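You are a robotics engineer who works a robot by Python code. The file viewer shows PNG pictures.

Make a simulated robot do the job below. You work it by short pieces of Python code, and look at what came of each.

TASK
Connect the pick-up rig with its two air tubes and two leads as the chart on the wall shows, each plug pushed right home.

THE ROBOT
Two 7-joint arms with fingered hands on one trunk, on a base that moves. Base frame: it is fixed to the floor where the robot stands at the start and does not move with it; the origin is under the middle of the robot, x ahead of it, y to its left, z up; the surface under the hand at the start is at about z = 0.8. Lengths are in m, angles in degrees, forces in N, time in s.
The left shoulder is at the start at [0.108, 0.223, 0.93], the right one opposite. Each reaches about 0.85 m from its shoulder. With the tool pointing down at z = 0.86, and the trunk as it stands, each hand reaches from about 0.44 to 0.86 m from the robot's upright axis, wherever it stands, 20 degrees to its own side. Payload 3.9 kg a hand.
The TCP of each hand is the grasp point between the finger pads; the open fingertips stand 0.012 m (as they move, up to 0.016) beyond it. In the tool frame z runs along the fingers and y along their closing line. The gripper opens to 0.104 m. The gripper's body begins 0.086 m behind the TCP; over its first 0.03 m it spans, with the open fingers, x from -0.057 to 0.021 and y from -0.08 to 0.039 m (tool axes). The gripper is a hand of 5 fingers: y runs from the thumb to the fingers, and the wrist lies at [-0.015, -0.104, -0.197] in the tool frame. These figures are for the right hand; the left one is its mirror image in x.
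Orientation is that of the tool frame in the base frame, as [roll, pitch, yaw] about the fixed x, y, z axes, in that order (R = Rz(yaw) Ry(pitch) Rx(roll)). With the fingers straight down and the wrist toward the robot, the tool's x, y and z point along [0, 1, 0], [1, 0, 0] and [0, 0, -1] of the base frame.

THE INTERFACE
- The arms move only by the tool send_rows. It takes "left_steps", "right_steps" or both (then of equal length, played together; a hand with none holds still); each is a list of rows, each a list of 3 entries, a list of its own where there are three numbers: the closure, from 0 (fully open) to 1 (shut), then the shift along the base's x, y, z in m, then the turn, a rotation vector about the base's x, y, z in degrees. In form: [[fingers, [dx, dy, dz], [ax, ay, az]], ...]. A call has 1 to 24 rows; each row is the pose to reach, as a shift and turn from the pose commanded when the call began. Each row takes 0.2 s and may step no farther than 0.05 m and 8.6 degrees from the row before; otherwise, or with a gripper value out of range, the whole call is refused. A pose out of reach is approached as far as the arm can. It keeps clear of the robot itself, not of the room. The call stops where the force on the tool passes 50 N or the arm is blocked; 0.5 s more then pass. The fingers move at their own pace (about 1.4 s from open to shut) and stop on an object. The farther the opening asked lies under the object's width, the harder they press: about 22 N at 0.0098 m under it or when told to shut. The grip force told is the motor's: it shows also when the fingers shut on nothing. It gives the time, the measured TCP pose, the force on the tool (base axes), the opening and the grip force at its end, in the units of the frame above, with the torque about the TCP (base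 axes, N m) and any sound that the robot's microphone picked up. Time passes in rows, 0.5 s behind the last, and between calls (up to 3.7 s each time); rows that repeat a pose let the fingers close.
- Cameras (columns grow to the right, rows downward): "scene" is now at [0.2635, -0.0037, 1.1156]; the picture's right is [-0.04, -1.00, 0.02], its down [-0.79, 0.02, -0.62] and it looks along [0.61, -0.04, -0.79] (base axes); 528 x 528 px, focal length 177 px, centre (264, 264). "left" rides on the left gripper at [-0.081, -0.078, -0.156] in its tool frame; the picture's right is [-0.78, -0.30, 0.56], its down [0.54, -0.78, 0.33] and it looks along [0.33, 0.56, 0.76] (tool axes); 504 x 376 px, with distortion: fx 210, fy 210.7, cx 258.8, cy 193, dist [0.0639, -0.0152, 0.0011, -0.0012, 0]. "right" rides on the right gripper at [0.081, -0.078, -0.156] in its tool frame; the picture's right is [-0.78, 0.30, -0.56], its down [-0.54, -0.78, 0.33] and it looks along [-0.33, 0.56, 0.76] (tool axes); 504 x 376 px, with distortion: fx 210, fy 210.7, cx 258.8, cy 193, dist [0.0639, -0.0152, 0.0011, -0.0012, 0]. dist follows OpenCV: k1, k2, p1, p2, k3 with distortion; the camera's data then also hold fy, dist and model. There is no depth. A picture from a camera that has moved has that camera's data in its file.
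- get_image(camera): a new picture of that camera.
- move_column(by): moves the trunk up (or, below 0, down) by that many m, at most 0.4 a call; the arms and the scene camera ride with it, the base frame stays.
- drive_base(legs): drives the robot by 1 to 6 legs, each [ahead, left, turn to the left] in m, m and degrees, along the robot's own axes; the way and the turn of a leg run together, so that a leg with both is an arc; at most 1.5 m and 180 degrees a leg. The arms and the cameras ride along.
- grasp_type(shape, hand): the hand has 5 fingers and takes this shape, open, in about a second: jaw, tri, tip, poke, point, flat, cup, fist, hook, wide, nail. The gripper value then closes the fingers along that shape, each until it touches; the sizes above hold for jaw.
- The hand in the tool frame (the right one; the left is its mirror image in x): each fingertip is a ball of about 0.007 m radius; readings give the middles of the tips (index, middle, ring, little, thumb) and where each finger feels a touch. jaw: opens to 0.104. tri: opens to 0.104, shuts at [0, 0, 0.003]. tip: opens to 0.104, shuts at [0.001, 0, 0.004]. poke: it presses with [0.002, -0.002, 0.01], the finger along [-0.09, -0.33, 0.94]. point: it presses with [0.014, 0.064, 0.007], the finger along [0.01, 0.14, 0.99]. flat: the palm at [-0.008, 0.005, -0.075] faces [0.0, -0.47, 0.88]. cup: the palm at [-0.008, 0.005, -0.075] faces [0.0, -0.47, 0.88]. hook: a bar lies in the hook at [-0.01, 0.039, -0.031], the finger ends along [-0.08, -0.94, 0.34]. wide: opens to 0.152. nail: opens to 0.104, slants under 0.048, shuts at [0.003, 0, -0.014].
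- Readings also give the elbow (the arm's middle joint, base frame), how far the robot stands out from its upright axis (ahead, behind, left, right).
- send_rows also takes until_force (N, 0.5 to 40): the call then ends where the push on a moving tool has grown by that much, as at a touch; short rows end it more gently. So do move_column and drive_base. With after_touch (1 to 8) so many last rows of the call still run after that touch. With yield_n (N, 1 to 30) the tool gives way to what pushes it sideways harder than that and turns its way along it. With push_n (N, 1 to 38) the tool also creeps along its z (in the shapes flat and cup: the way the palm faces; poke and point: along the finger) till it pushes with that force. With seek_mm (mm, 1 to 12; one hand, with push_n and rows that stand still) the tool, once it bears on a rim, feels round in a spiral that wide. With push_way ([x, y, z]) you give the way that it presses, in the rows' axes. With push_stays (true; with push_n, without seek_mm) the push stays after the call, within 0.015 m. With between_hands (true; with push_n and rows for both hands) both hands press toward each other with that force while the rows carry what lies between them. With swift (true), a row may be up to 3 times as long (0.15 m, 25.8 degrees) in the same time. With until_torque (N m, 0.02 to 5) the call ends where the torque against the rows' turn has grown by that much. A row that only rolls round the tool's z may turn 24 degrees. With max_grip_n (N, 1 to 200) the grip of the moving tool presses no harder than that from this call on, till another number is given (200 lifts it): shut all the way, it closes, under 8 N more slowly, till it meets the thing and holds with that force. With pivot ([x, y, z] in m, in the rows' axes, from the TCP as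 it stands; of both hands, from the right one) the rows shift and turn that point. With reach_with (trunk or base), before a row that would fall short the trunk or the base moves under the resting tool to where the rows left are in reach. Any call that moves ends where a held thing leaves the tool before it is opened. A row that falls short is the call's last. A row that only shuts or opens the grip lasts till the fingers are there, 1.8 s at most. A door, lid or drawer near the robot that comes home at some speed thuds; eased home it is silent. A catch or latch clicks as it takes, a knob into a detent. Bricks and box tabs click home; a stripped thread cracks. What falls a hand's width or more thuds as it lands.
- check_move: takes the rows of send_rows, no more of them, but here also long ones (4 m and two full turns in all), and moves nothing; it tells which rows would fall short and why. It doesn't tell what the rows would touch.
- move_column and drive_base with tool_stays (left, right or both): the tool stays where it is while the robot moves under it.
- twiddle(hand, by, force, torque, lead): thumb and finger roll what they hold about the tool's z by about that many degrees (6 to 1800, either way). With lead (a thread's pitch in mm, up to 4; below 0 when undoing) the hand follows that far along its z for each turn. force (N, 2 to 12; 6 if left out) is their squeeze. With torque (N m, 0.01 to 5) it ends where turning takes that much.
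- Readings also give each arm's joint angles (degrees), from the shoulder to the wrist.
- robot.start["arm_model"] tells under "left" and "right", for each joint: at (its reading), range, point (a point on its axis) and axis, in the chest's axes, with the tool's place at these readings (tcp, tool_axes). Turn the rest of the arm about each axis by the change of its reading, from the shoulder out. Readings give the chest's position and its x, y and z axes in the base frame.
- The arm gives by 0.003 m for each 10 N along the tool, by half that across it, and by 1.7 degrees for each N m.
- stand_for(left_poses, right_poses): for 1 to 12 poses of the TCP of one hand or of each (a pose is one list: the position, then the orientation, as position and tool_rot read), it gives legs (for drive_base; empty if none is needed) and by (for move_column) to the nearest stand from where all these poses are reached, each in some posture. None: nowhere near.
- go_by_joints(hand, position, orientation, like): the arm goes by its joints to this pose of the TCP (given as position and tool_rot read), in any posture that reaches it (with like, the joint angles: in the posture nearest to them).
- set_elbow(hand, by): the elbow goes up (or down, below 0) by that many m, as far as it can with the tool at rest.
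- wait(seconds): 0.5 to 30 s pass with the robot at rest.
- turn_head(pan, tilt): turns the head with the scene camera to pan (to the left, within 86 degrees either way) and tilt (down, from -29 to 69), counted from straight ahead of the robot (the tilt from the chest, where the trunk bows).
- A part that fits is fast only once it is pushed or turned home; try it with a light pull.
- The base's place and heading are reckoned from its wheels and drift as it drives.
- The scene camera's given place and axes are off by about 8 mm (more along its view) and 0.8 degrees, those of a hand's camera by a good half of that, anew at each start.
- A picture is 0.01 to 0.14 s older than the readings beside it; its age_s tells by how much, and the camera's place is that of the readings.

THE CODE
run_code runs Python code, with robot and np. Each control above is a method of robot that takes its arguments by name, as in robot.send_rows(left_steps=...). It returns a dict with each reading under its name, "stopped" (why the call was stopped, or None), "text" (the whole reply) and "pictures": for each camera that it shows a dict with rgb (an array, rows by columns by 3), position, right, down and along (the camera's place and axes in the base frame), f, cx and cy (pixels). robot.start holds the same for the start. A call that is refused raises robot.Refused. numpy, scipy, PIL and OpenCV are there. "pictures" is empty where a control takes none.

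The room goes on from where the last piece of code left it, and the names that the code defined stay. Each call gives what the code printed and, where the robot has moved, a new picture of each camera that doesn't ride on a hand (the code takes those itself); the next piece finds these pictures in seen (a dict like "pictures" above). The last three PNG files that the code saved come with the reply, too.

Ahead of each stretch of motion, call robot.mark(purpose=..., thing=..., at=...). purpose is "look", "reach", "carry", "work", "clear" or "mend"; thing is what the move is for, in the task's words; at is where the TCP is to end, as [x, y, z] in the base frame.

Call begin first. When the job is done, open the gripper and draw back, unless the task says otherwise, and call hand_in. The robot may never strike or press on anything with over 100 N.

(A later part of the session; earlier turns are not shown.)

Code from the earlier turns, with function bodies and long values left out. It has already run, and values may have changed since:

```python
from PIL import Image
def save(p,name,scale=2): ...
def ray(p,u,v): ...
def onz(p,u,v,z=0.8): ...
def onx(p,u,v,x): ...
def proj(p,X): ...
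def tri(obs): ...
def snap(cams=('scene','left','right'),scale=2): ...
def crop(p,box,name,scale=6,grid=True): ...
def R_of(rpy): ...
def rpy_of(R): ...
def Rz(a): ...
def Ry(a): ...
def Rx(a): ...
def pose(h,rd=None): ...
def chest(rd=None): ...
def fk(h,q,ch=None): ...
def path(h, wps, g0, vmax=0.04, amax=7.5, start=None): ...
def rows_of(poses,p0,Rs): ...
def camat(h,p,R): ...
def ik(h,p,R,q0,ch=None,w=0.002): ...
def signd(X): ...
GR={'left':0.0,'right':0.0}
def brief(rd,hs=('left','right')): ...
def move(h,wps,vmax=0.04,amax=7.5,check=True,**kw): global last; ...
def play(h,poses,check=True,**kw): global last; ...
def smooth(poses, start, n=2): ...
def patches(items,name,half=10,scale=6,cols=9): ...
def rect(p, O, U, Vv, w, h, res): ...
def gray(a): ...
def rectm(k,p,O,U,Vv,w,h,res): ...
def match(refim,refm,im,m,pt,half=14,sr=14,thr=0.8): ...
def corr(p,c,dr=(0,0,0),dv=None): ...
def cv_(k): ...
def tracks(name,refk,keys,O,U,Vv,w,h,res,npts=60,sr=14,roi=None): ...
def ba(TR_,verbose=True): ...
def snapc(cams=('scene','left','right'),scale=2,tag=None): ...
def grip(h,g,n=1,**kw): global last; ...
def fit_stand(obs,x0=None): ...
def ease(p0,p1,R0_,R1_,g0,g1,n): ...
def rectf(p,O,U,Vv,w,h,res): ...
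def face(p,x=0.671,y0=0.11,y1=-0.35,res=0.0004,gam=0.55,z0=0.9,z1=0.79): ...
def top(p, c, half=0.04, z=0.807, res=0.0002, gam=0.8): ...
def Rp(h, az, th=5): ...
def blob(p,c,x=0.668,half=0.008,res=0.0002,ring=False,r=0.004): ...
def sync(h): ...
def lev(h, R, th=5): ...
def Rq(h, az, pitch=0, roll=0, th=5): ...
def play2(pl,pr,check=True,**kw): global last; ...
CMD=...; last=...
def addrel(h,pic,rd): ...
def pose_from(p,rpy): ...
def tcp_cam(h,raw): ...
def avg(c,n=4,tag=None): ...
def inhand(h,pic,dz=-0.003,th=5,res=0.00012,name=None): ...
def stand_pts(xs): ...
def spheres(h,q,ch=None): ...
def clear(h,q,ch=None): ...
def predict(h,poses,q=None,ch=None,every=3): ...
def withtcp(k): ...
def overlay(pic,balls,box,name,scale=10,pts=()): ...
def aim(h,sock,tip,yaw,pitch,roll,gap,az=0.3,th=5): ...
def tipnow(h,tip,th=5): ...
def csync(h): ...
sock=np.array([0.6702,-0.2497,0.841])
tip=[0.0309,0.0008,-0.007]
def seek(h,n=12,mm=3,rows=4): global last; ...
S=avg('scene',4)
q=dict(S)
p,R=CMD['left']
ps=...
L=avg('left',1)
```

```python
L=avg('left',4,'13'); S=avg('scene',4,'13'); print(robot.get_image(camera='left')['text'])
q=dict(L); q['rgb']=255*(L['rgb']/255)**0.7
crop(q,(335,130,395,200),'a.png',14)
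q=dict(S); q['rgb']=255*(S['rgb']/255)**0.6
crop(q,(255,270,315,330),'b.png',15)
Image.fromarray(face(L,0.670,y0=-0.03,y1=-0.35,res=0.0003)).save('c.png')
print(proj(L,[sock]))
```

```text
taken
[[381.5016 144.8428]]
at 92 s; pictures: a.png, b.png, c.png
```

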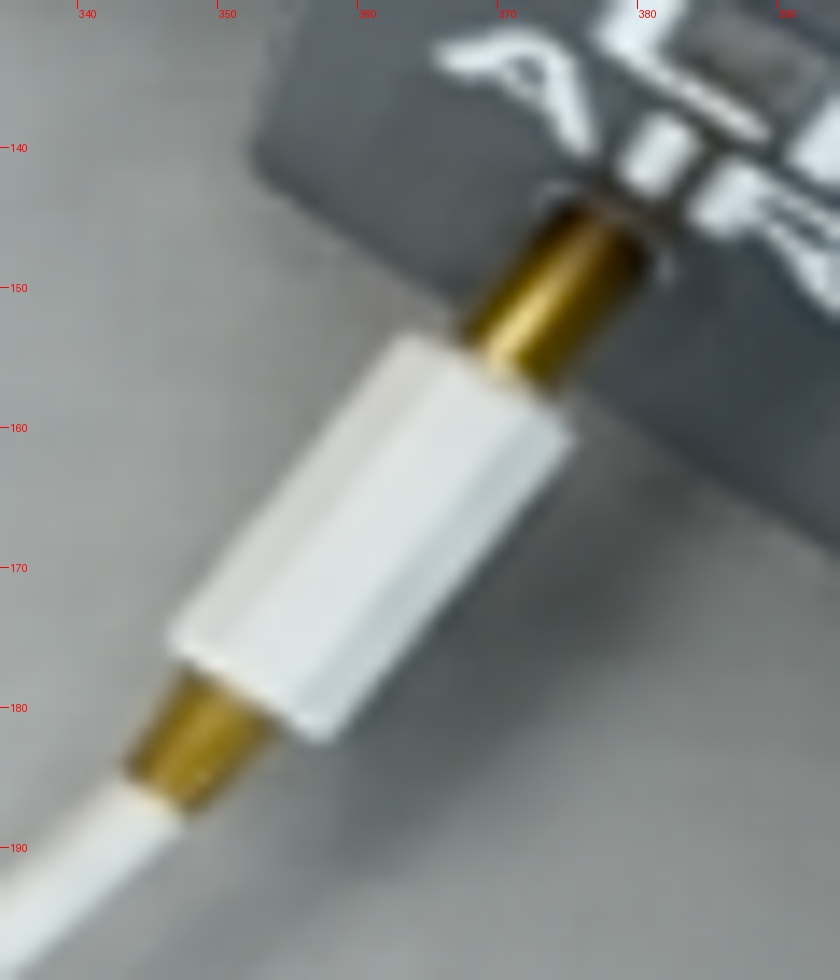

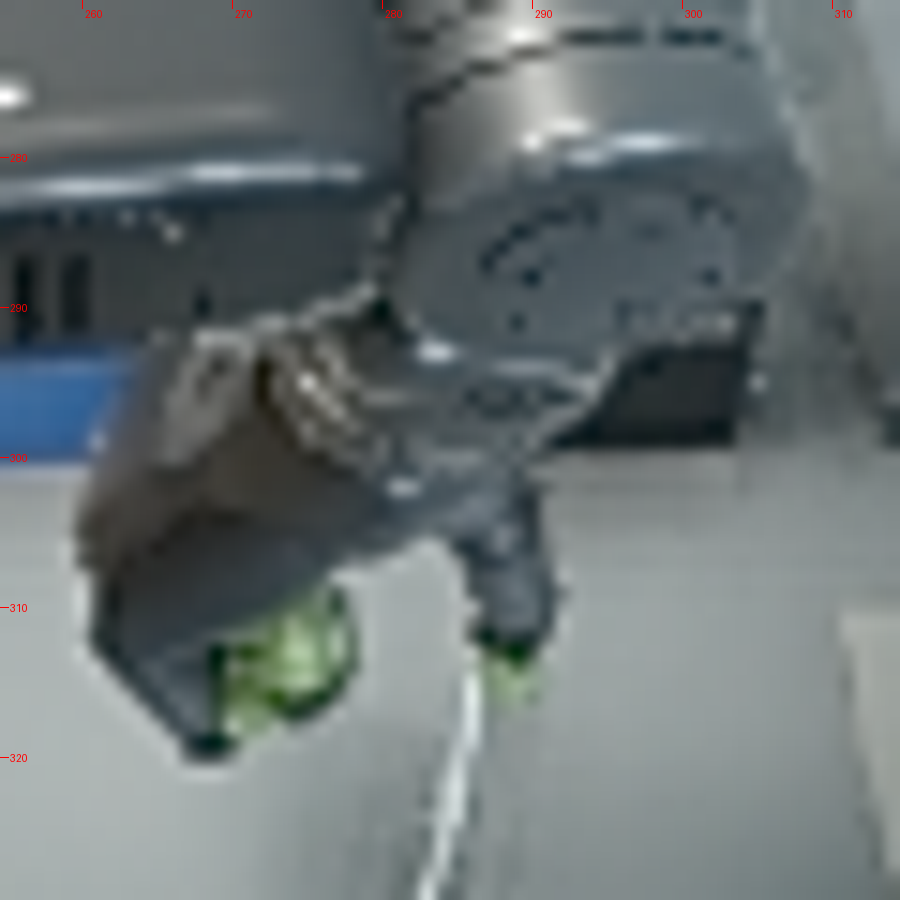

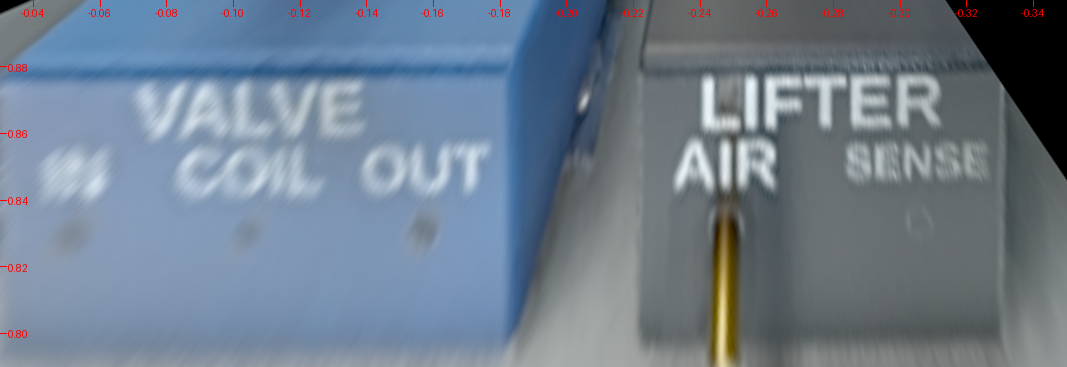

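```python
L13=L
H13=onz(L,377.7,146,0.841); print('hole',H13,'top corner',onz(L,361,112.5,0.886))
def axis_from(pic,H,px,pitch):
    # point on the pixel's ray that lies on a line through H with the given pitch (tip up)
    o,d=ray(pic,*px)
    f=lambda t:(H[2]-(o+d*t)[2])-np.tan(np.radians(pitch))*np.linalg.norm((H-(o+d*t))[:2])
    from scipy.optimize import brentq
    return o+d*brentq(f,0.15,0.3)
for pt_ in(0,10,20):
    a_,b_=axis_from(L,H13,(369.3,157),pt_),axis_from(L,H13,(352,179),pt_); print(pt_,a_,b_,np.linalg.norm(a_-b_),np.linalg.norm(a_-H13),np.degrees(np.arctan2(a_[1]-b_[1],a_[0]-b_[0])))
csync('left')
C=(axis_from(L,H13,(369.3,157),12)+axis_from(L,H13,(352,179),12))/2
Rg=Rq('left',0,12,-24,3)
pre=C-0.03*Rg[:,2]+[-0.004,0,0]
ps=ease(CMD['left'][0],pre,CMD['left'][1],Rg,0.68,0.68,5)
predict('left',ps)
robot.mark(purpose="mend",thing="white tube's plug in the mouth of LIFTER AIR: grip it anew",at=C.tolist())
rr=play('left',ps)
L=avg('left',3,'14'); save(L,'left.png')
q=dict(L); q['rgb']=255*(L['rgb']/255)**0.7
crop(q,(245,190,325,260),'a.png',12)
```

```text
hole [ 0.6676 -0.2479  0.841 ] top corner [ 0.6677 -0.2235  0.886 ]
0 [ 0.6556 -0.249   0.841 ] [ 0.6302 -0.2509  0.841 ] 0.02538733083174649 0.012100691107101434 4.268250557632438
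10 [ 0.6561 -0.2489  0.839 ] [ 0.6311 -0.2507  0.8345] 0.025405716584799794 0.011770740153870965 4.112821117083376
20 [ 0.6566 -0.2489  0.837 ] [ 0.632  -0.2505  0.828 ] 0.026208186257139394 0.01180759507665795 3.9474163876852666
0 [ 0.559 -0.224  0.886] [ 75.   6. -89.  85.  62. -99. 155.] 0.0 0.0 elb [0.45 0.06 1.12] {}
3 [ 0.622 -0.236  0.866] [ 73.   1. -89.  71.  56. -93. 162.] 0.0 0.0 elb [0.44 0.03 1.11] {'valve': (0.04, 'hand')}
4 [ 0.632 -0.238  0.862] [ 73.  -1. -89.  69.  55. -92. 164.] 0.0 0.0 elb [0.44 0.02 1.11] {'stand': (0.041, 'fore'), 'valve': (0.031, 'hand')}
left p [0.6348, -0.2343, 0.8615] rot [-155.9, 14.9, -179.1] F [1.0, 0.3, 0.3] T [-0.01, 0.02, 0.01] w 0.034 ff 0.0 q [72.9, 0.0, -89.2, 69.7, 54.8, -92.3, 164.0]
t 93.2 stopped None {"left joints allow a turn about the tool's z of": [360.0, -50.0]}
at 93 s; pictures: scene, left.png, a.png
```

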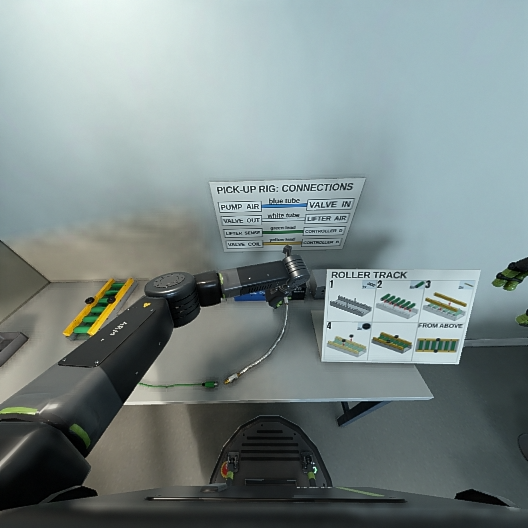

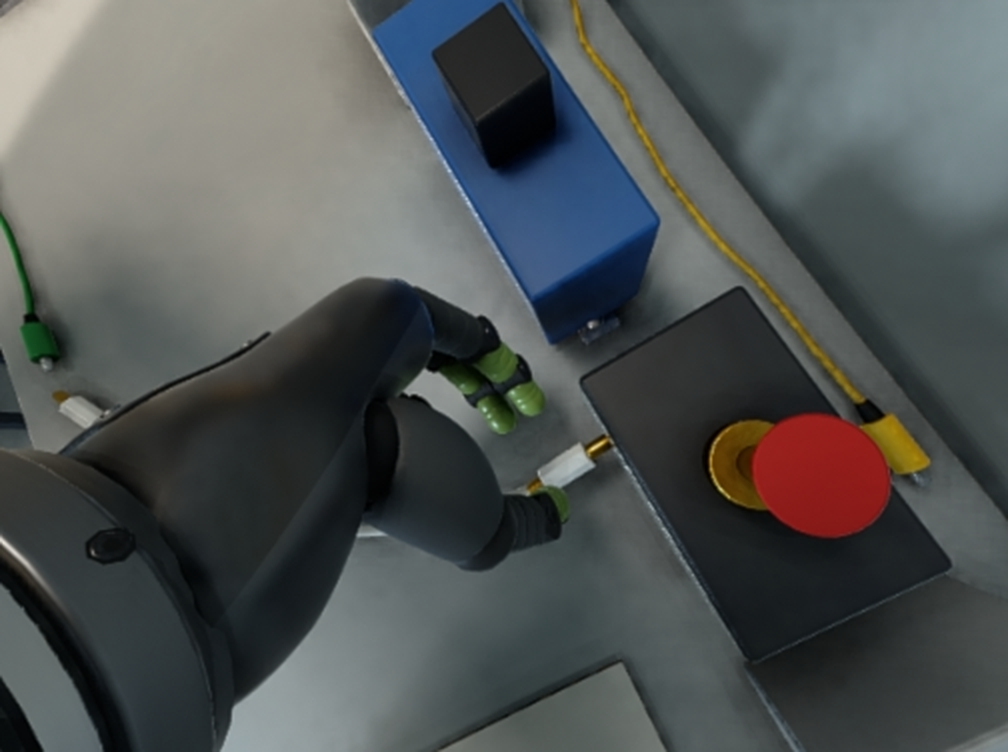

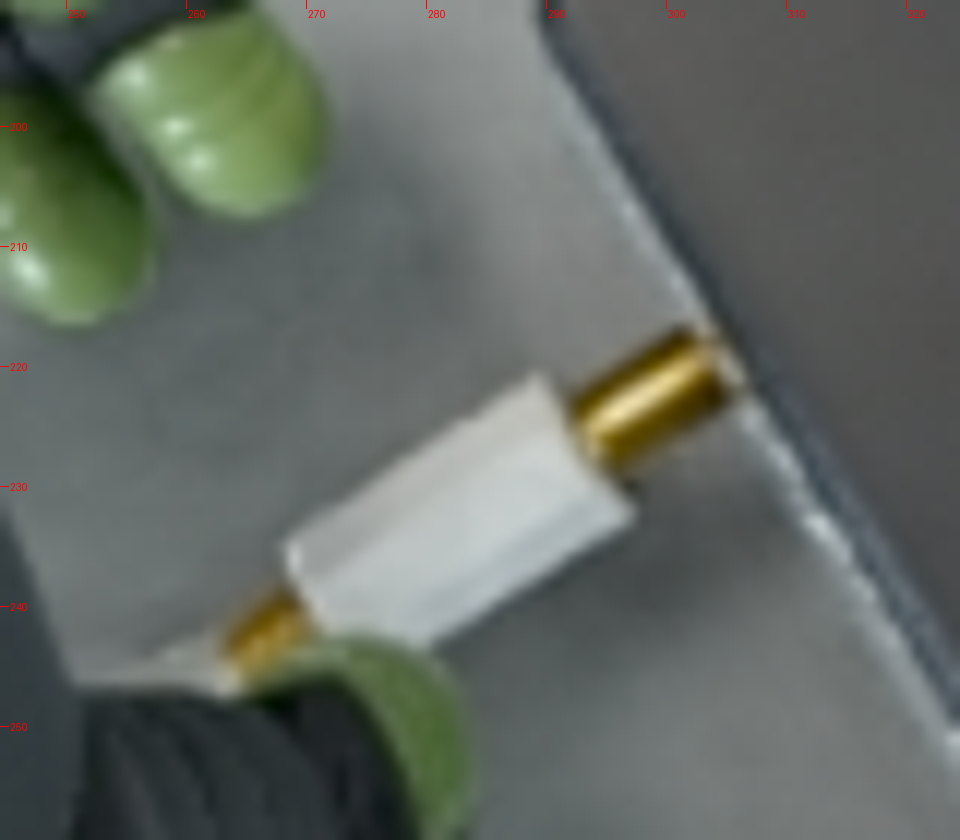

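```python
def h2(u,v): return ((u-0.5)/2,(v-0.5)/2)
c13=dict(lFL=h2(722,225),lBL=h2(863,60),vFR=h2(646,178),vBR=h2(747,45),vFL=h2(419,33))
c14=dict(lFL=h2(581,381),lBL=h2(741,286),vFR=h2(531,302),vBR=h2(659,222),vFL=h2(373,32),lBR=h2(953,567),lFR=h2(751,661))
patches([(n,L13,*c13[n]) for n in c13]+[(n,L,*c14[n]) for n in c14],'a.png',half=7,scale=10,cols=6)
for n in c13: print(n,onz(L13,*c13[n],0.886),onz(L,*c14[n],0.886),tri([(L13,*c13[n]),(L,*c14[n])]))
for n in('lBR','lFR'): print(n,onz(L,*c14[n],0.886))
print('front',tri([(L13,369.3,157),(L,293.2,226.7)]),'rear',tri([(L13,352,179),(L,271.5,240.3)]),'ferr',tri([(L13,345.3,186.3),(L,264,244.3)]),'hole',tri([(L13,377.7,146),(L,303.7,220.3)]))
print(L['tcp'][0],L13['tcp'][0])
```

```text
lFL [ 0.6677 -0.2233  0.886 ] [ 0.6715 -0.2238  0.886 ] (array([ 0.6719, -0.2218,  0.8751]), [0.0005, 0.0005])
lBL [ 0.7351 -0.2233  0.886 ] [ 0.7378 -0.2228  0.886 ] (array([ 0.742 , -0.2216,  0.8768]), [0.0, 0.0])
vFR [ 0.6677 -0.1863  0.886 ] [ 0.6704 -0.1865  0.886 ] (array([ 0.6707, -0.1834,  0.878 ]), [0.0002, 0.0002])
vBR [ 0.7248 -0.1854  0.886 ] [ 0.7273 -0.1859  0.886 ] (array([ 0.7306, -0.1824,  0.8775]), [0.0003, 0.0003])
vFL [ 0.6669 -0.0412  0.886 ] [ 0.6705 -0.0411  0.886 ] (array([ 0.6709, -0.0282,  0.8755]), [0.0003, 0.0003])
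lBR [ 0.7384 -0.3291  0.886 ]
lFR [ 0.6719 -0.3291  0.886 ]
front (array([ 0.658 , -0.2491,  0.8316]), [0.0005, 0.0005]) rear (array([ 0.632 , -0.2507,  0.8285]), [0.0002, 0.0002]) ferr (array([ 0.6225, -0.2506,  0.8249]), [0.0002, 0.0002]) hole (array([ 0.67  , -0.2484,  0.8337]), [0.0008, 0.0008])
[ 0.6364 -0.2347  0.8618] [ 0.5481 -0.222   0.8895]
at 93 s; pictures: a.png
```

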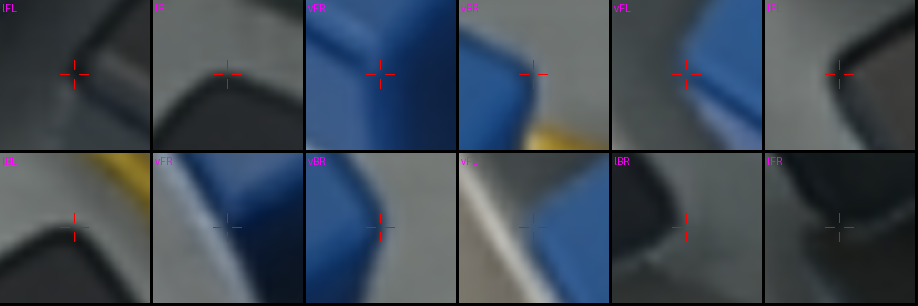

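```python
def shifted(p,d):
    q=dict(p); q['position']=np.array(p['position'])+d
    if 'tcp' in p: q['tcp']=(p['tcp'][0]+d,p['tcp'][1])
    return q
d=np.mean([onz(L,*c14[n],0.886)-onz(L13,*c13[n],0.886) for n in c13],0); print(d)
A=shifted(L13,d)
Fr,Re,Fe,Ho=[tri([(A,*a_),(L,*b_)])[0] for a_,b_ in[((369.3,157),(293.2,226.7)),((352,179),(271.5,240.3)),((345.3,186.3),(264,244.3)),((377.7,146),(303.7,220.3))]]
print(Ho,Fr,Re,Fe)
for a_,b_ in((Fr,Re),(Ho,Fe),(Ho,Re)):
    v=a_-b_; print(np.linalg.norm(v),np.degrees(np.arctan2(v[1],v[0])),np.degrees(np.arcsin(v[2]/np.linalg.norm(v))))
```

```text
[ 0.0031 -0.0001  0.    ]
[ 0.6698 -0.2485  0.8443] [ 0.6584 -0.2493  0.8422] [ 0.6336 -0.2508  0.8388] [ 0.6246 -0.2507  0.8353]
0.025064972386091733 3.5066483884538715 7.572769972571528
0.046134994255254975 2.7348977405450055 11.193498640851697
0.036686653675247406 3.5814270536660047 8.525657118394559
at 93 s; pictures: none, as the robot has not moved
```

```python
C=np.array([0.646,-0.250,0.8387]); Rg=Rq('left',3.5,9,-24,3); Fl=lev('left',Rg,3)
CMD['left']=L['tcp']
G=C-Fl@[0.0023,0,-0.0025]
rr=move('left',[(G,Rg,0.68)],vmax=0.008)
L=avg('left',2); im,a=inhand('left',L,dz=-0.0025,th=3,name='a.png'); save(L,'left.png')
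print(G,L['tcp'][0])
```

```text
left p [0.6417, -0.2482, 0.8426] rot [-155.9, 11.8, -175.2] F [0.2, 0.1, 0.2] T [-0.02, 0.01, -0.01] w 0.034 ff 0.1 q [71.2, -5.6, -88.2, 58.1, 55.9, -90.9, 161.8]
t 94.6 stopped None {"left joints allow a turn about the tool's z of": [270.0, -30.0]}
[ 0.6433 -0.2491  0.8406] [ 0.6426 -0.2483  0.8413]
at 95 s; pictures: scene, a.png, left.png
```

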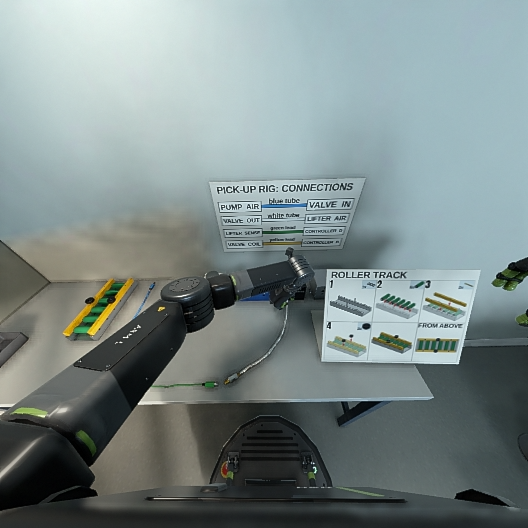

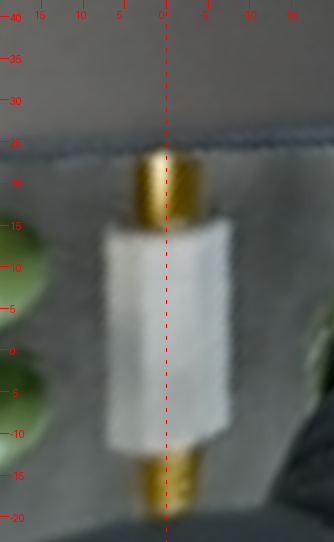

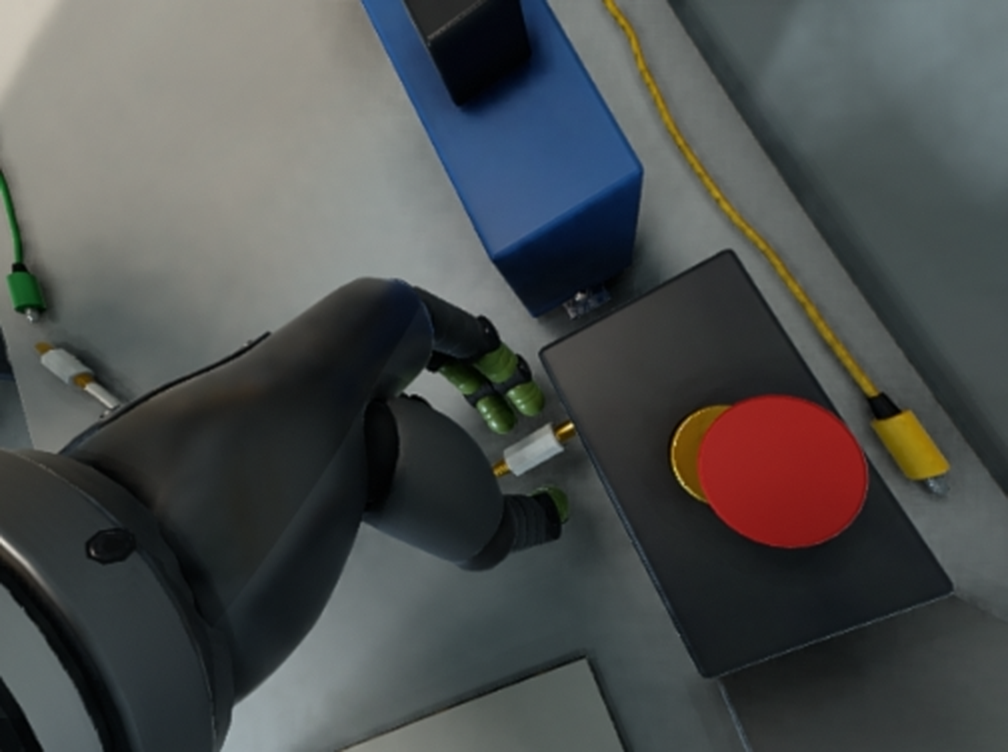

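```python
grip('left',1.0,1,max_grip_n=18); print(last['left_fingertips'])
L=avg('left',1); im1,a=inhand('left',L,dz=-0.0025,th=3)
robot.mark(purpose="work",thing="white tube's plug into LIFTER AIR",at=[0.655,-0.248,0.845])
p,R=CMD['left']; Fl=lev('left',R,3); Hh=p+Fl@[0.0275,0,-0.0025]
R2=Rq('left',0.5,0,-24,3); p2=Hh-lev('left',R2,3)@[0.0275,0,-0.0025]
rr=move('left',[(p2,R2,1)],amax=3.5,vmax=0.002)
print(last['left_fingertips'])
L=avg('left',1); im2,a=inhand('left',L,dz=-0.0025,th=3)
Image.fromarray(np.hstack([im1,im2])).save('a.png'); print(p2,L['tcp'][0])
```

```text
left p [0.6416, -0.2481, 0.8427] rot [-155.8, 11.9, -175.2] F [-0.4, 0.4, 0.2] T [-0.02, -0.02, -0.03] w 0.0097 ff 17.8 q [71.2, -5.6, -88.2, 58.1, 55.9, -91.0, 161.9]
t 96.7 stopped None {'left_mean force': [-0.33, 0.41, -0.14], 'left_touch': [[-0.0094, 0.0079, 0.0059], [0.0092, 0.0077, 0.0055], None, None, [0.0002, -0.0044, 0.0042]], 'right_mean force': [0.09, -0.09, -0.17], "left joints allow a turn about the tool's z of": [270.0, -30.0]}
[[-0.0092, 0.0126, 0.0038], [0.0092, 0.0114, 0.004], [0.0255, -0.0066, -0.0613], [0.0354, -0.0066, -0.0668], [-0.0001, -0.0096, 0.0016]]
left p [0.6411, -0.249, 0.845] rot [-156.2, 2.7, -178.2] F [-0.2, -0.2, 1.2] T [0.01, -0.03, 0.0] w 0.0098 ff 18.4 q [73.1, -8.7, -87.0, 47.7, 64.1, -92.2, 150.0]
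t 97.9 stopped None {'left_touch': [[-0.0091, 0.0078, 0.005], [0.0088, 0.0066, 0.0044], None, None, [-0.0001, -0.006, 0.0041]], "left joints allow a turn about the tool's z of": [220.0, -20.0]}
[[-0.0096, 0.0114, 0.0032], [0.0092, 0.0114, 0.004], [0.0241, -0.0045, -0.0662], [0.0366, -0.0045, -0.0703], [-0.0001, -0.0096, 0.0016]]
[ 0.6433 -0.2477  0.8449] [ 0.6421 -0.2476  0.8458]
at 98 s; pictures: scene, a.png
```

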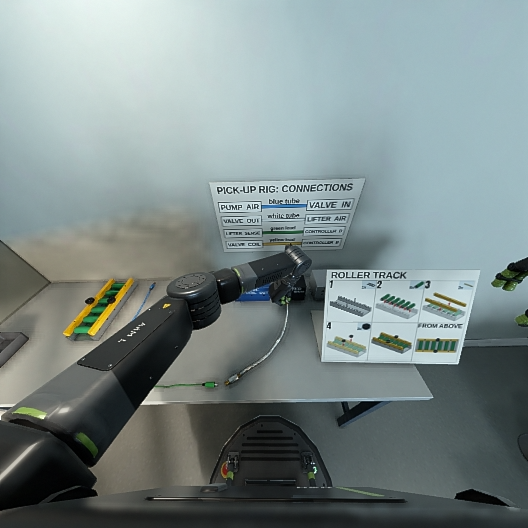

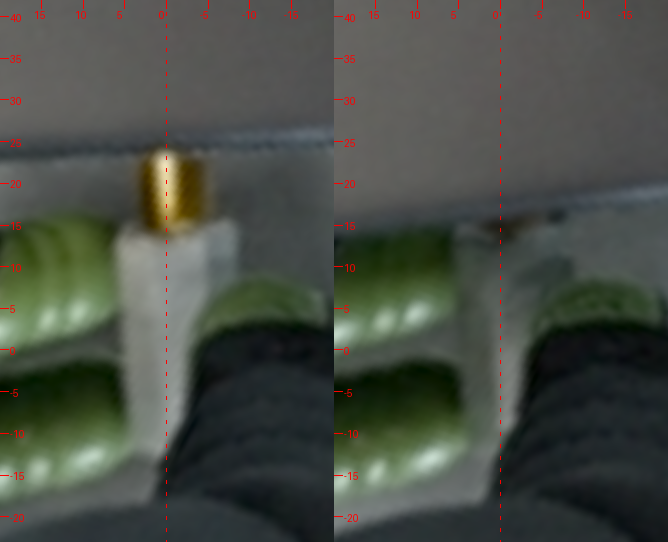

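```python
p,R=CMD['left']
rr=move('left',[(p+[0.018,0.0001,0],R,1)],vmax=0.003,until_force=14)
print(last['left_fingertips'])
L=avg('left',1); im2,a=inhand('left',L,dz=-0.0025,th=3,name='a.png'); print(L['tcp'][0])
S=avg('scene',2); q=dict(S); q['rgb']=255*(S['rgb']/255)**0.6
crop(q,(255,270,315,330),'b.png',15)
```

```text
left p [0.6509, -0.2478, 0.8459] rot [-156.3, 2.7, -178.2] F [-5.4, 4.6, 1.2] T [0.04, 0.02, 0.02] w 0.0098 ff 17.8 q [73.3, -10.5, -86.4, 43.0, 63.7, -91.6, 147.2]
t 99.9 stopped stopped in row 7 (left hand): the force on the tool changed by as much as was asked; the commanded pose now lies on the row's line, as far along as the tool got {'left_touch': [[-0.009, 0.0078, 0.0051], [0.0096, 0.0088, 0.0052], None, None, [0.0008, -0.0046, 0.0039]], "left joints allow a turn about the tool's z of": [210.0, -20.0], 'stopped in row 7 (left hand)': "the force on the tool changed by as much as was asked; the commanded pose now lies on the row's line, as far along as the tool got"}
[[-0.0078, 0.0126, 0.004], [0.0092, 0.0114, 0.004], [0.0241, -0.0045, -0.0662], [0.0366, -0.0045, -0.0703], [-0.0003, -0.0097, 0.0011]]
[ 0.6505 -0.2463  0.8461]
at 100 s; pictures: scene, a.png, b.png
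```

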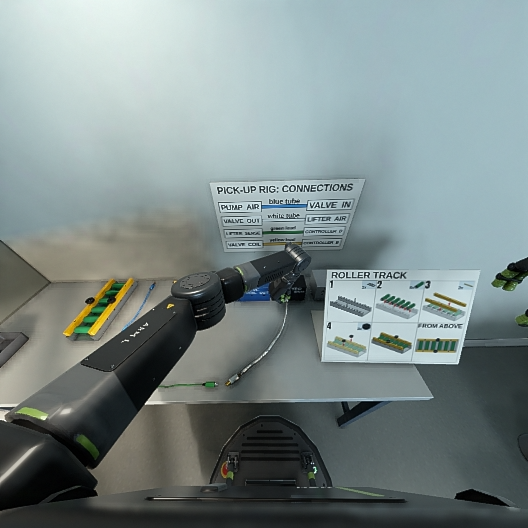

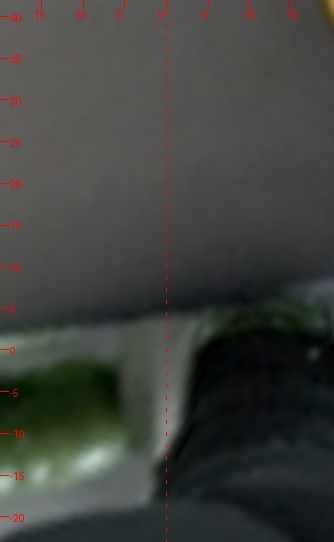

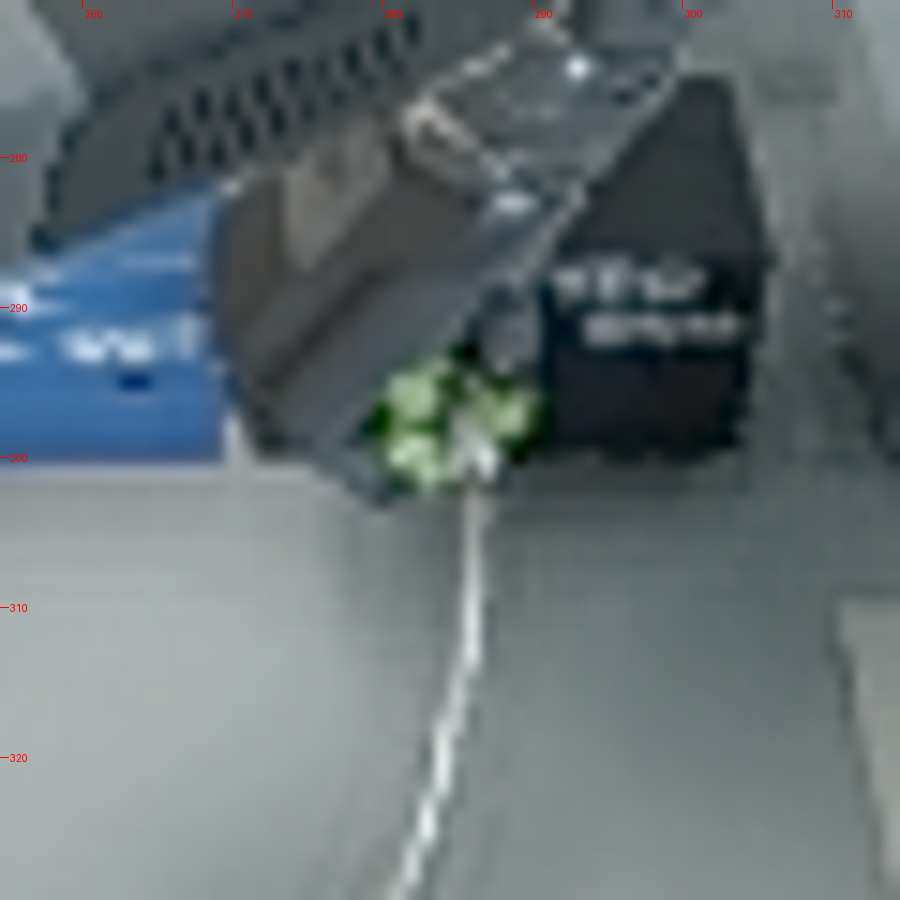

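```python
p,R=CMD['left']; x0=last['left_position'][0]
rr=move('left',[(p+[0.0,0.002,0.0003],R,1),(p+[0.012,0.002,0.0003],R,1)],vmax=0.003,until_force=14)
print(last['left_fingertips'])
L=avg('left',1); im2,a=inhand('left',L,dz=-0.0025,th=3,name='a.png'); print(L['tcp'][0]); save(L,'left.png')
```

```text
left p [0.653, -0.246, 0.8458] rot [-156.2, 2.2, -178.1] F [-7.6, 1.8, 1.4] T [0.01, 0.02, 0.07] w 0.0099 ff 18.0 q [73.3, -10.9, -85.8, 41.5, 63.6, -91.6, 146.0]
t 101.6 stopped stopped in row 5 (left hand): the force on the tool changed by as much as was asked; the commanded pose now lies on the row's line, as far along as the tool got {'left_touch': [[-0.0074, 0.0082, 0.0047], [0.0092, 0.0081, 0.0049], None, None, [0.0004, -0.0049, 0.0037]], "left joints allow a turn about the tool's z of": [210.0, -20.0], 'stopped in row 5 (left hand)': "the force on the tool changed by as much as was asked; the commanded pose now lies on the row's line, as far along as the tool got"}
[[-0.0078, 0.0126, 0.004], [0.0092, 0.0114, 0.004], [0.0251, -0.0044, -0.0655], [0.0366, -0.0045, -0.0703], [-0.0003, -0.0097, 0.0011]]
[ 0.6533 -0.2466  0.8455]
at 102 s; pictures: scene, a.png, left.png
```

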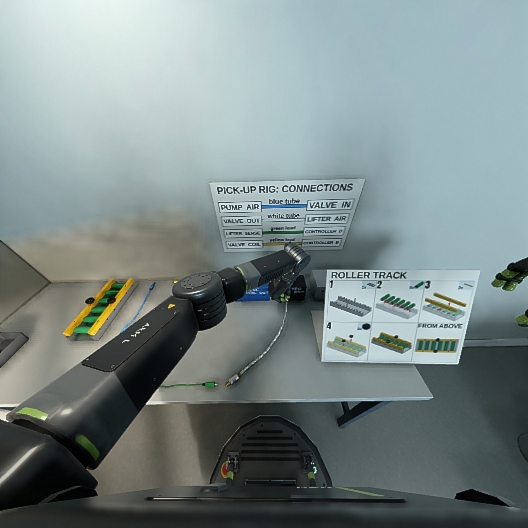

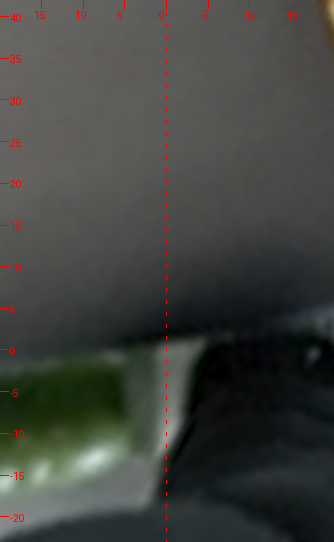

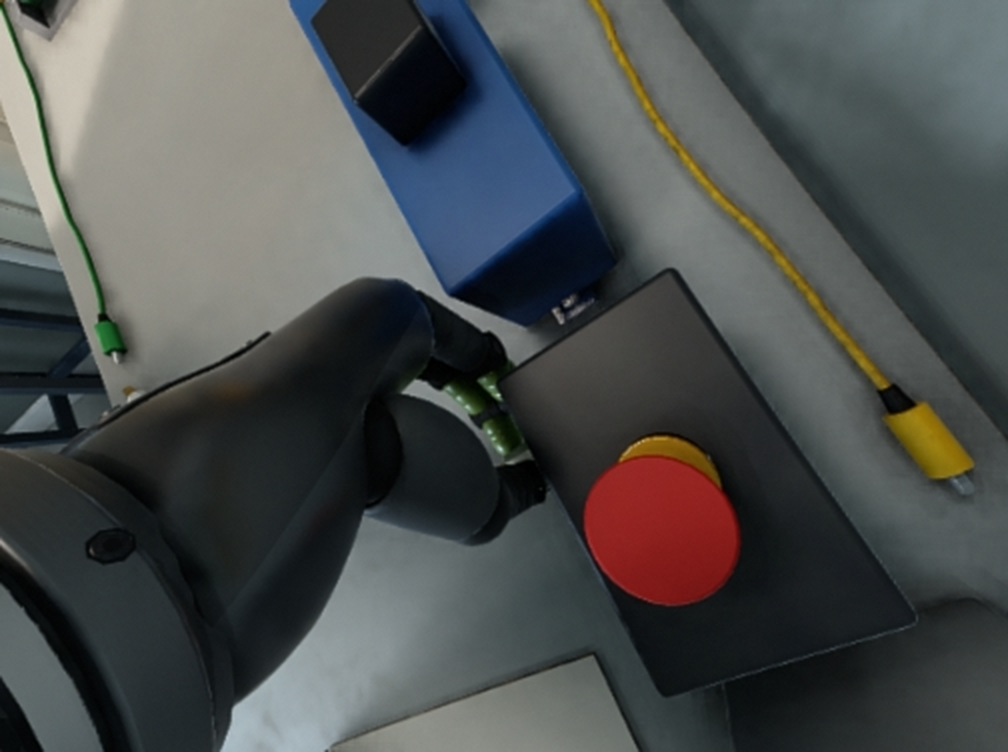

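```python
p,R=CMD['left']
rr=play('left',[(p+[-0.001,0,0],R,1),(p+[-0.002,0,0],R,1),(p+[-0.003,0,0],R,1)]+[(p+[-0.0035,0,0],R,1)]*4,check=False)
L2=avg('left',1); print(L2['tcp'][0])
ima,a=inhand('left',L2,dz=-0.0025,th=3); Image.fromarray(np.hstack([im2,ima])).save('a.png')
```

```text
left p [0.6515, -0.2451, 0.8466] rot [-156.1, 2.4, -178.1] F [-1.6, 2.2, 1.5] T [-0.03, 0.03, 0.03] w 0.0085 ff 18.2 q [73.2, -10.5, -85.7, 42.6, 63.4, -91.7, 146.7]
t 103.1 stopped None {'left_mean force': [-2.12, 2.33, 1.84], 'left_touch': [[-0.0082, 0.0077, 0.0054], [0.008, 0.0081, 0.0067], None, None, [0.0008, -0.0049, 0.0039]], 'right_mean force': [0.07, -0.33, -0.05], "left joints allow a turn about the tool's z of": [210.0, -20.0]}
[ 0.6524 -0.245   0.8466]
at 103 s; pictures: scene, a.png
```

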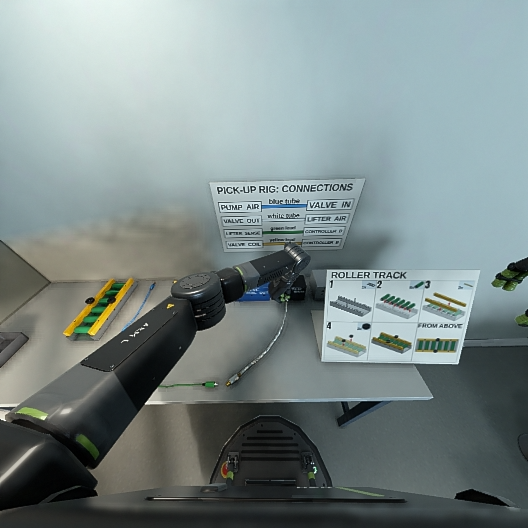

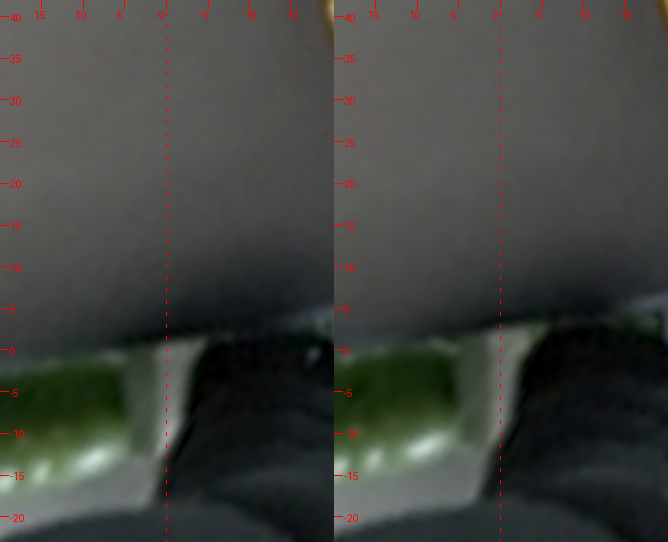

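```python
p,R=CMD['left']
rr=play('left',[(p+[-0.0015,0.0006,0.0005],R,1),(p+[-0.003,0.001,0.0008],R,1)]+[(p+[-0.0035,0.001,0.0008],R,1)]*4,check=False)
L3=avg('left',1); print(L3['tcp'][0])
imb,a=inhand('left',L3,dz=-0.0025,th=3); Image.fromarray(np.hstack([im2,ima,imb])).save('a.png')
```

```text
left p [0.6511, -0.2458, 0.8463] rot [-156.0, 2.7, -178.2] F [3.6, -0.5, 1.2] T [-0.04, -0.04, -0.01] w 0.0082 ff 18.2 q [73.1, -9.6, -85.7, 44.7, 63.1, -92.0, 147.6]
t 104.4 stopped None {'left_mean force': [4.44, 0.1, 0.31], 'left_touch': [[-0.0079, 0.0081, 0.0046], [0.0078, 0.0078, 0.0058], None, None, [-0.0003, -0.0051, 0.0052]], 'right_mean force': [0.25, 0.09, -0.12], "left joints allow a turn about the tool's z of": [210.0, -20.0]}
[ 0.6512 -0.2458  0.8465]
at 104 s; pictures: scene, a.png
```

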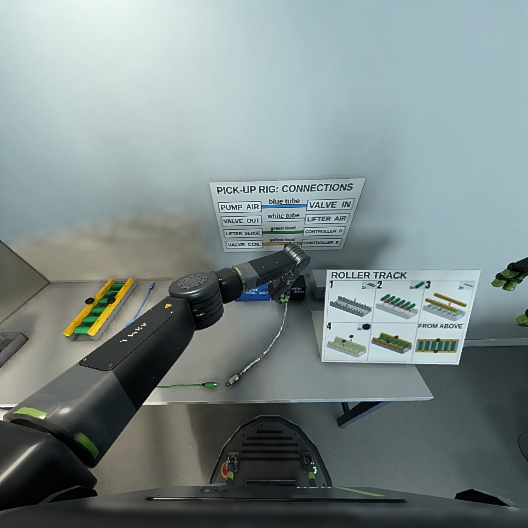

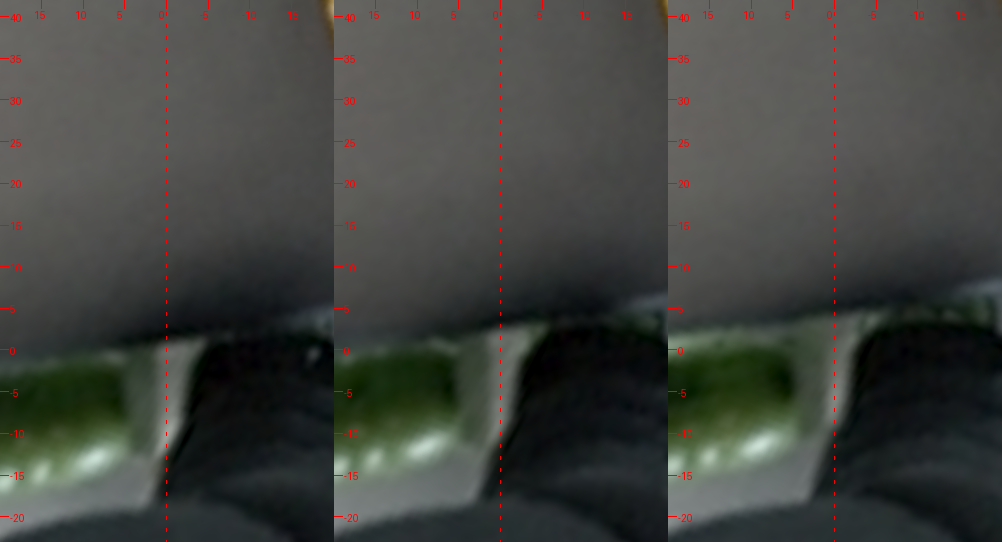

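```python
robot.mark(purpose="clear",thing="white tube's plug in LIFTER AIR",at=[0.58,-0.22,0.89])
p,R=CMD['left']
rr=play('left',[(p+[0.001,0,0],R,0.85),(p+[0.001,0,0],R,0.72),(p+[0.0,0,0],R,0.7)],check=False)
ps=smooth(path('left',[(p+[-0.008,0.009,0.025],R,0.68),((0.575,-0.222,0.885),Rq('left',352,0,-22),0.68)],0.7,vmax=0.025,start=CMD['left']),CMD['left'],1)
rr=play('left',ps)
L=avg('left',1,'15'); save(L,'left.png')
Image.fromarray(top(L,(0.655,-0.248),z=0.841,half=0.04,res=0.0001,gam=0.6)).save('a.png')
```

```text
left p [0.6496, -0.2464, 0.8466] rot [-156.2, 2.7, -178.3] F [0.4, -0.6, -0.3] T [0.0, -0.01, 0.03] w 0.0312 ff 0.1 q [73.0, -9.5, -85.6, 45.0, 63.1, -92.1, 147.8]
t 107.8 stopped None {"left joints allow a turn about the tool's z of": [210.0, -20.0]}
left p [0.5773, -0.2225, 0.8852] rot [-157.7, 5.3, 173.7] F [0.0, 0.4, 0.3] T [0.0, 0.01, 0.03] w 0.0331 ff 0.1 q [73.8, 3.8, -86.4, 79.9, 62.6, -101.1, 159.6]
t 109.3 stopped None {"left joints allow a turn about the tool's z of": [360.0, -30.0]}
at 109 s; pictures: scene, left.png, a.png
```

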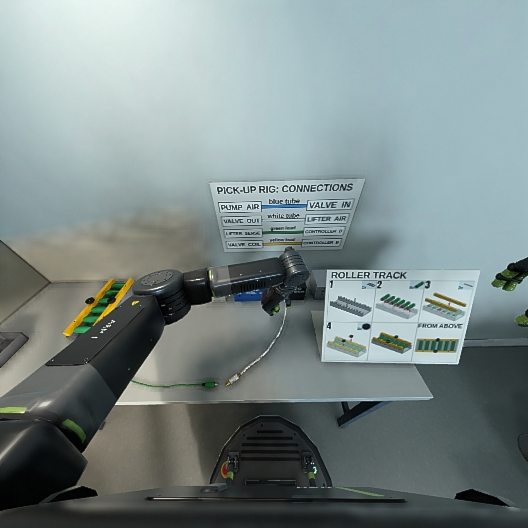

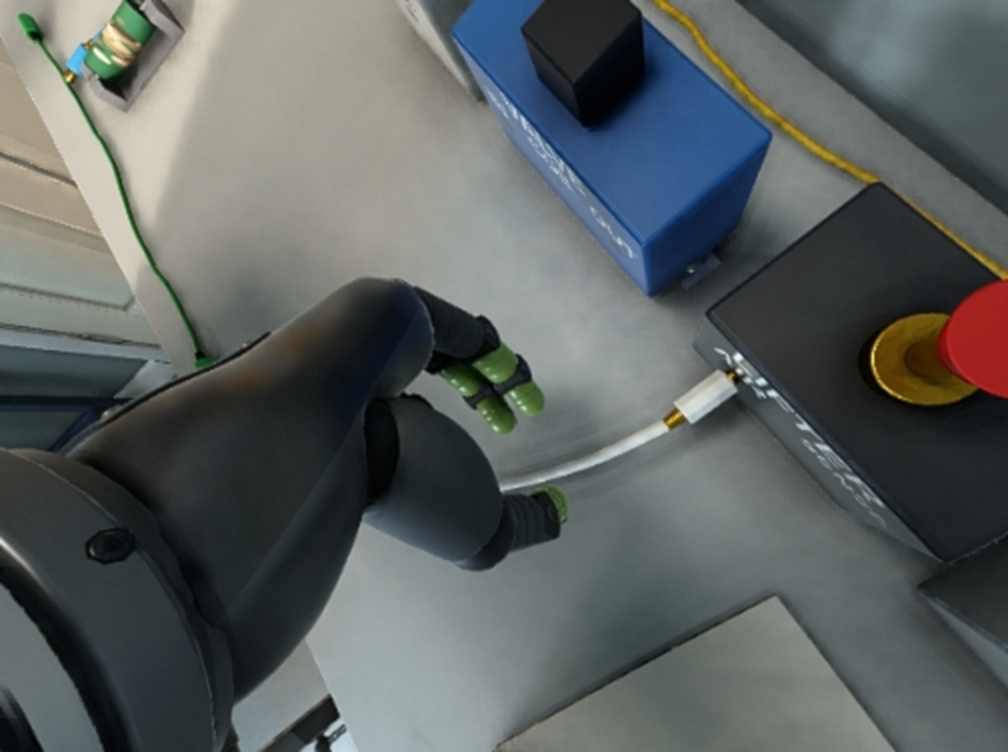

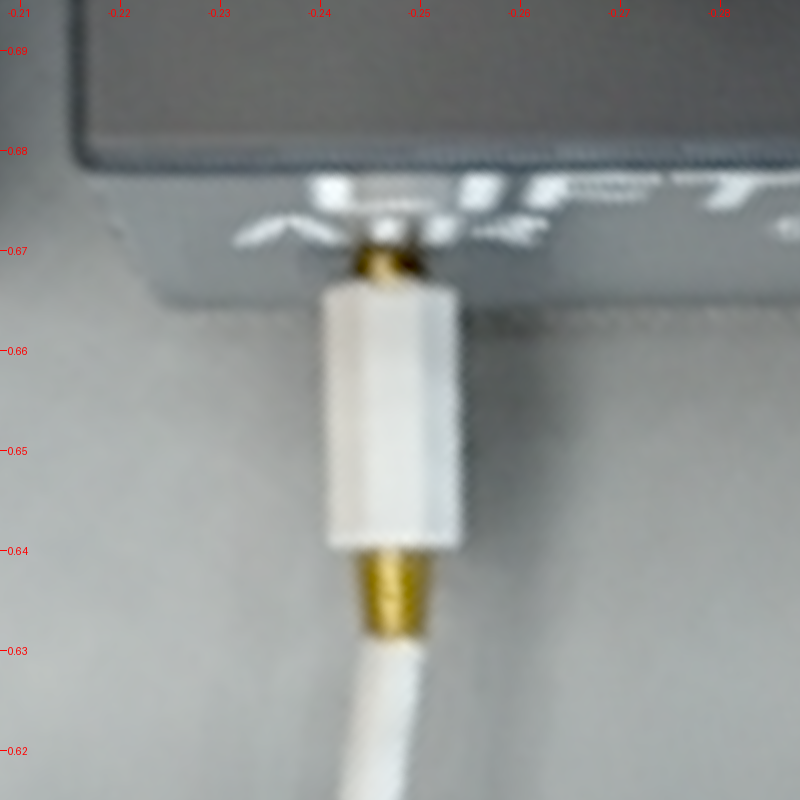

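```python
robot.mark(purpose="work",thing="white tube's plug in LIFTER AIR: press it right home",at=[0.649,-0.246,0.843])
last=robot.grasp_type(shape='tip',hand='left'); GR['left']=0; print(last['left_fingertips'])
CMD['left']=L['tcp']
C=np.array([0.653,-0.2473,0.840]); Rg=Rq('left',0.4,0,-22,12); Fl=lev('left',Rg,12)
G=C-Fl@[0.004,0,-0.003]
pre=G-0.025*Rg[:,2]+[-0.004,0,0]
ps=ease(CMD['left'][0],pre+[-0.02,0,0.005],CMD['left'][1],Rg,0.3,0.7,4)+path('left',[(pre,Rg,0.7),(G,Rg,0.7)],0.7,vmax=0.012,start=(pre+[-0.02,0,0.005],Rg))
predict('left',ps)
rr=play('left',ps); print(last['left_fingertips'])
L=avg('left',2); im,a=inhand('left',L,dz=-0.003,th=12,name='a.png'); save(L,'left.png')
print(G,L['tcp'][0])
```

```text
[[-0.0014, 0.0566, 0.0029], [0.0097, -0.0041, -0.0428], [0.0256, -0.0065, -0.0551], [0.0352, -0.0082, -0.0615], [0.0001, -0.0591, 0.0027]]
0 [ 0.586 -0.224  0.882] [  73.    3.  -87.   77.   62. -100.  160.] 0.0 0.0 elb [0.45 0.04 1.12] {}
3 [ 0.62  -0.237  0.87 ] [ 73.  -2. -87.  67.  58. -97. 166.] 0.0 0.0 elb [0.44 0.01 1.11] {'stand': (0.033, 'fore')}
6 [ 0.643 -0.24   0.858] [ 73.  -5. -88.  58.  57. -94. 161.] 0.0 0.0 elb [ 0.44 -0.    1.11] {'stand': (0.021, 'wrist'), 'valve': (0.022, 'hand'), 'lifter': (0.035, 'hand'), 'cup': (0.04, 'hand')}
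8 [ 0.649 -0.246  0.843] [ 72.  -8. -88.  52.  57. -91. 159.] 0.0 0.0 elb [ 0.44 -0.02  1.11] {'stand': (0.013, 'wrist'), 'valve': (0.015, 'hand'), 'lifter': (0.021, 'hand'), 'cup': (0.033, 'hand')}
left p [0.6462, -0.248, 0.843] rot [-157.5, 10.6, -175.1] F [1.0, 0.0, -0.7] T [-0.02, 0.02, 0.01] w 0.0301 ff 0.1 q [71.2, -7.8, -86.9, 53.3, 55.6, -92.3, 159.1]
t 113.7 stopped None {"left joints allow a turn about the tool's z of": [250.0, -40.0]}
[[-0.0003, 0.0216, 0.0044], [0.0088, -0.0038, -0.0464], [0.0243, -0.0075, -0.0562], [0.0366, -0.0093, -0.062], [0.0, -0.0229, 0.0035]]
[ 0.649  -0.2462  0.8428] [ 0.6471 -0.2481  0.8451]
at 114 s; pictures: scene, a.png, left.png
```

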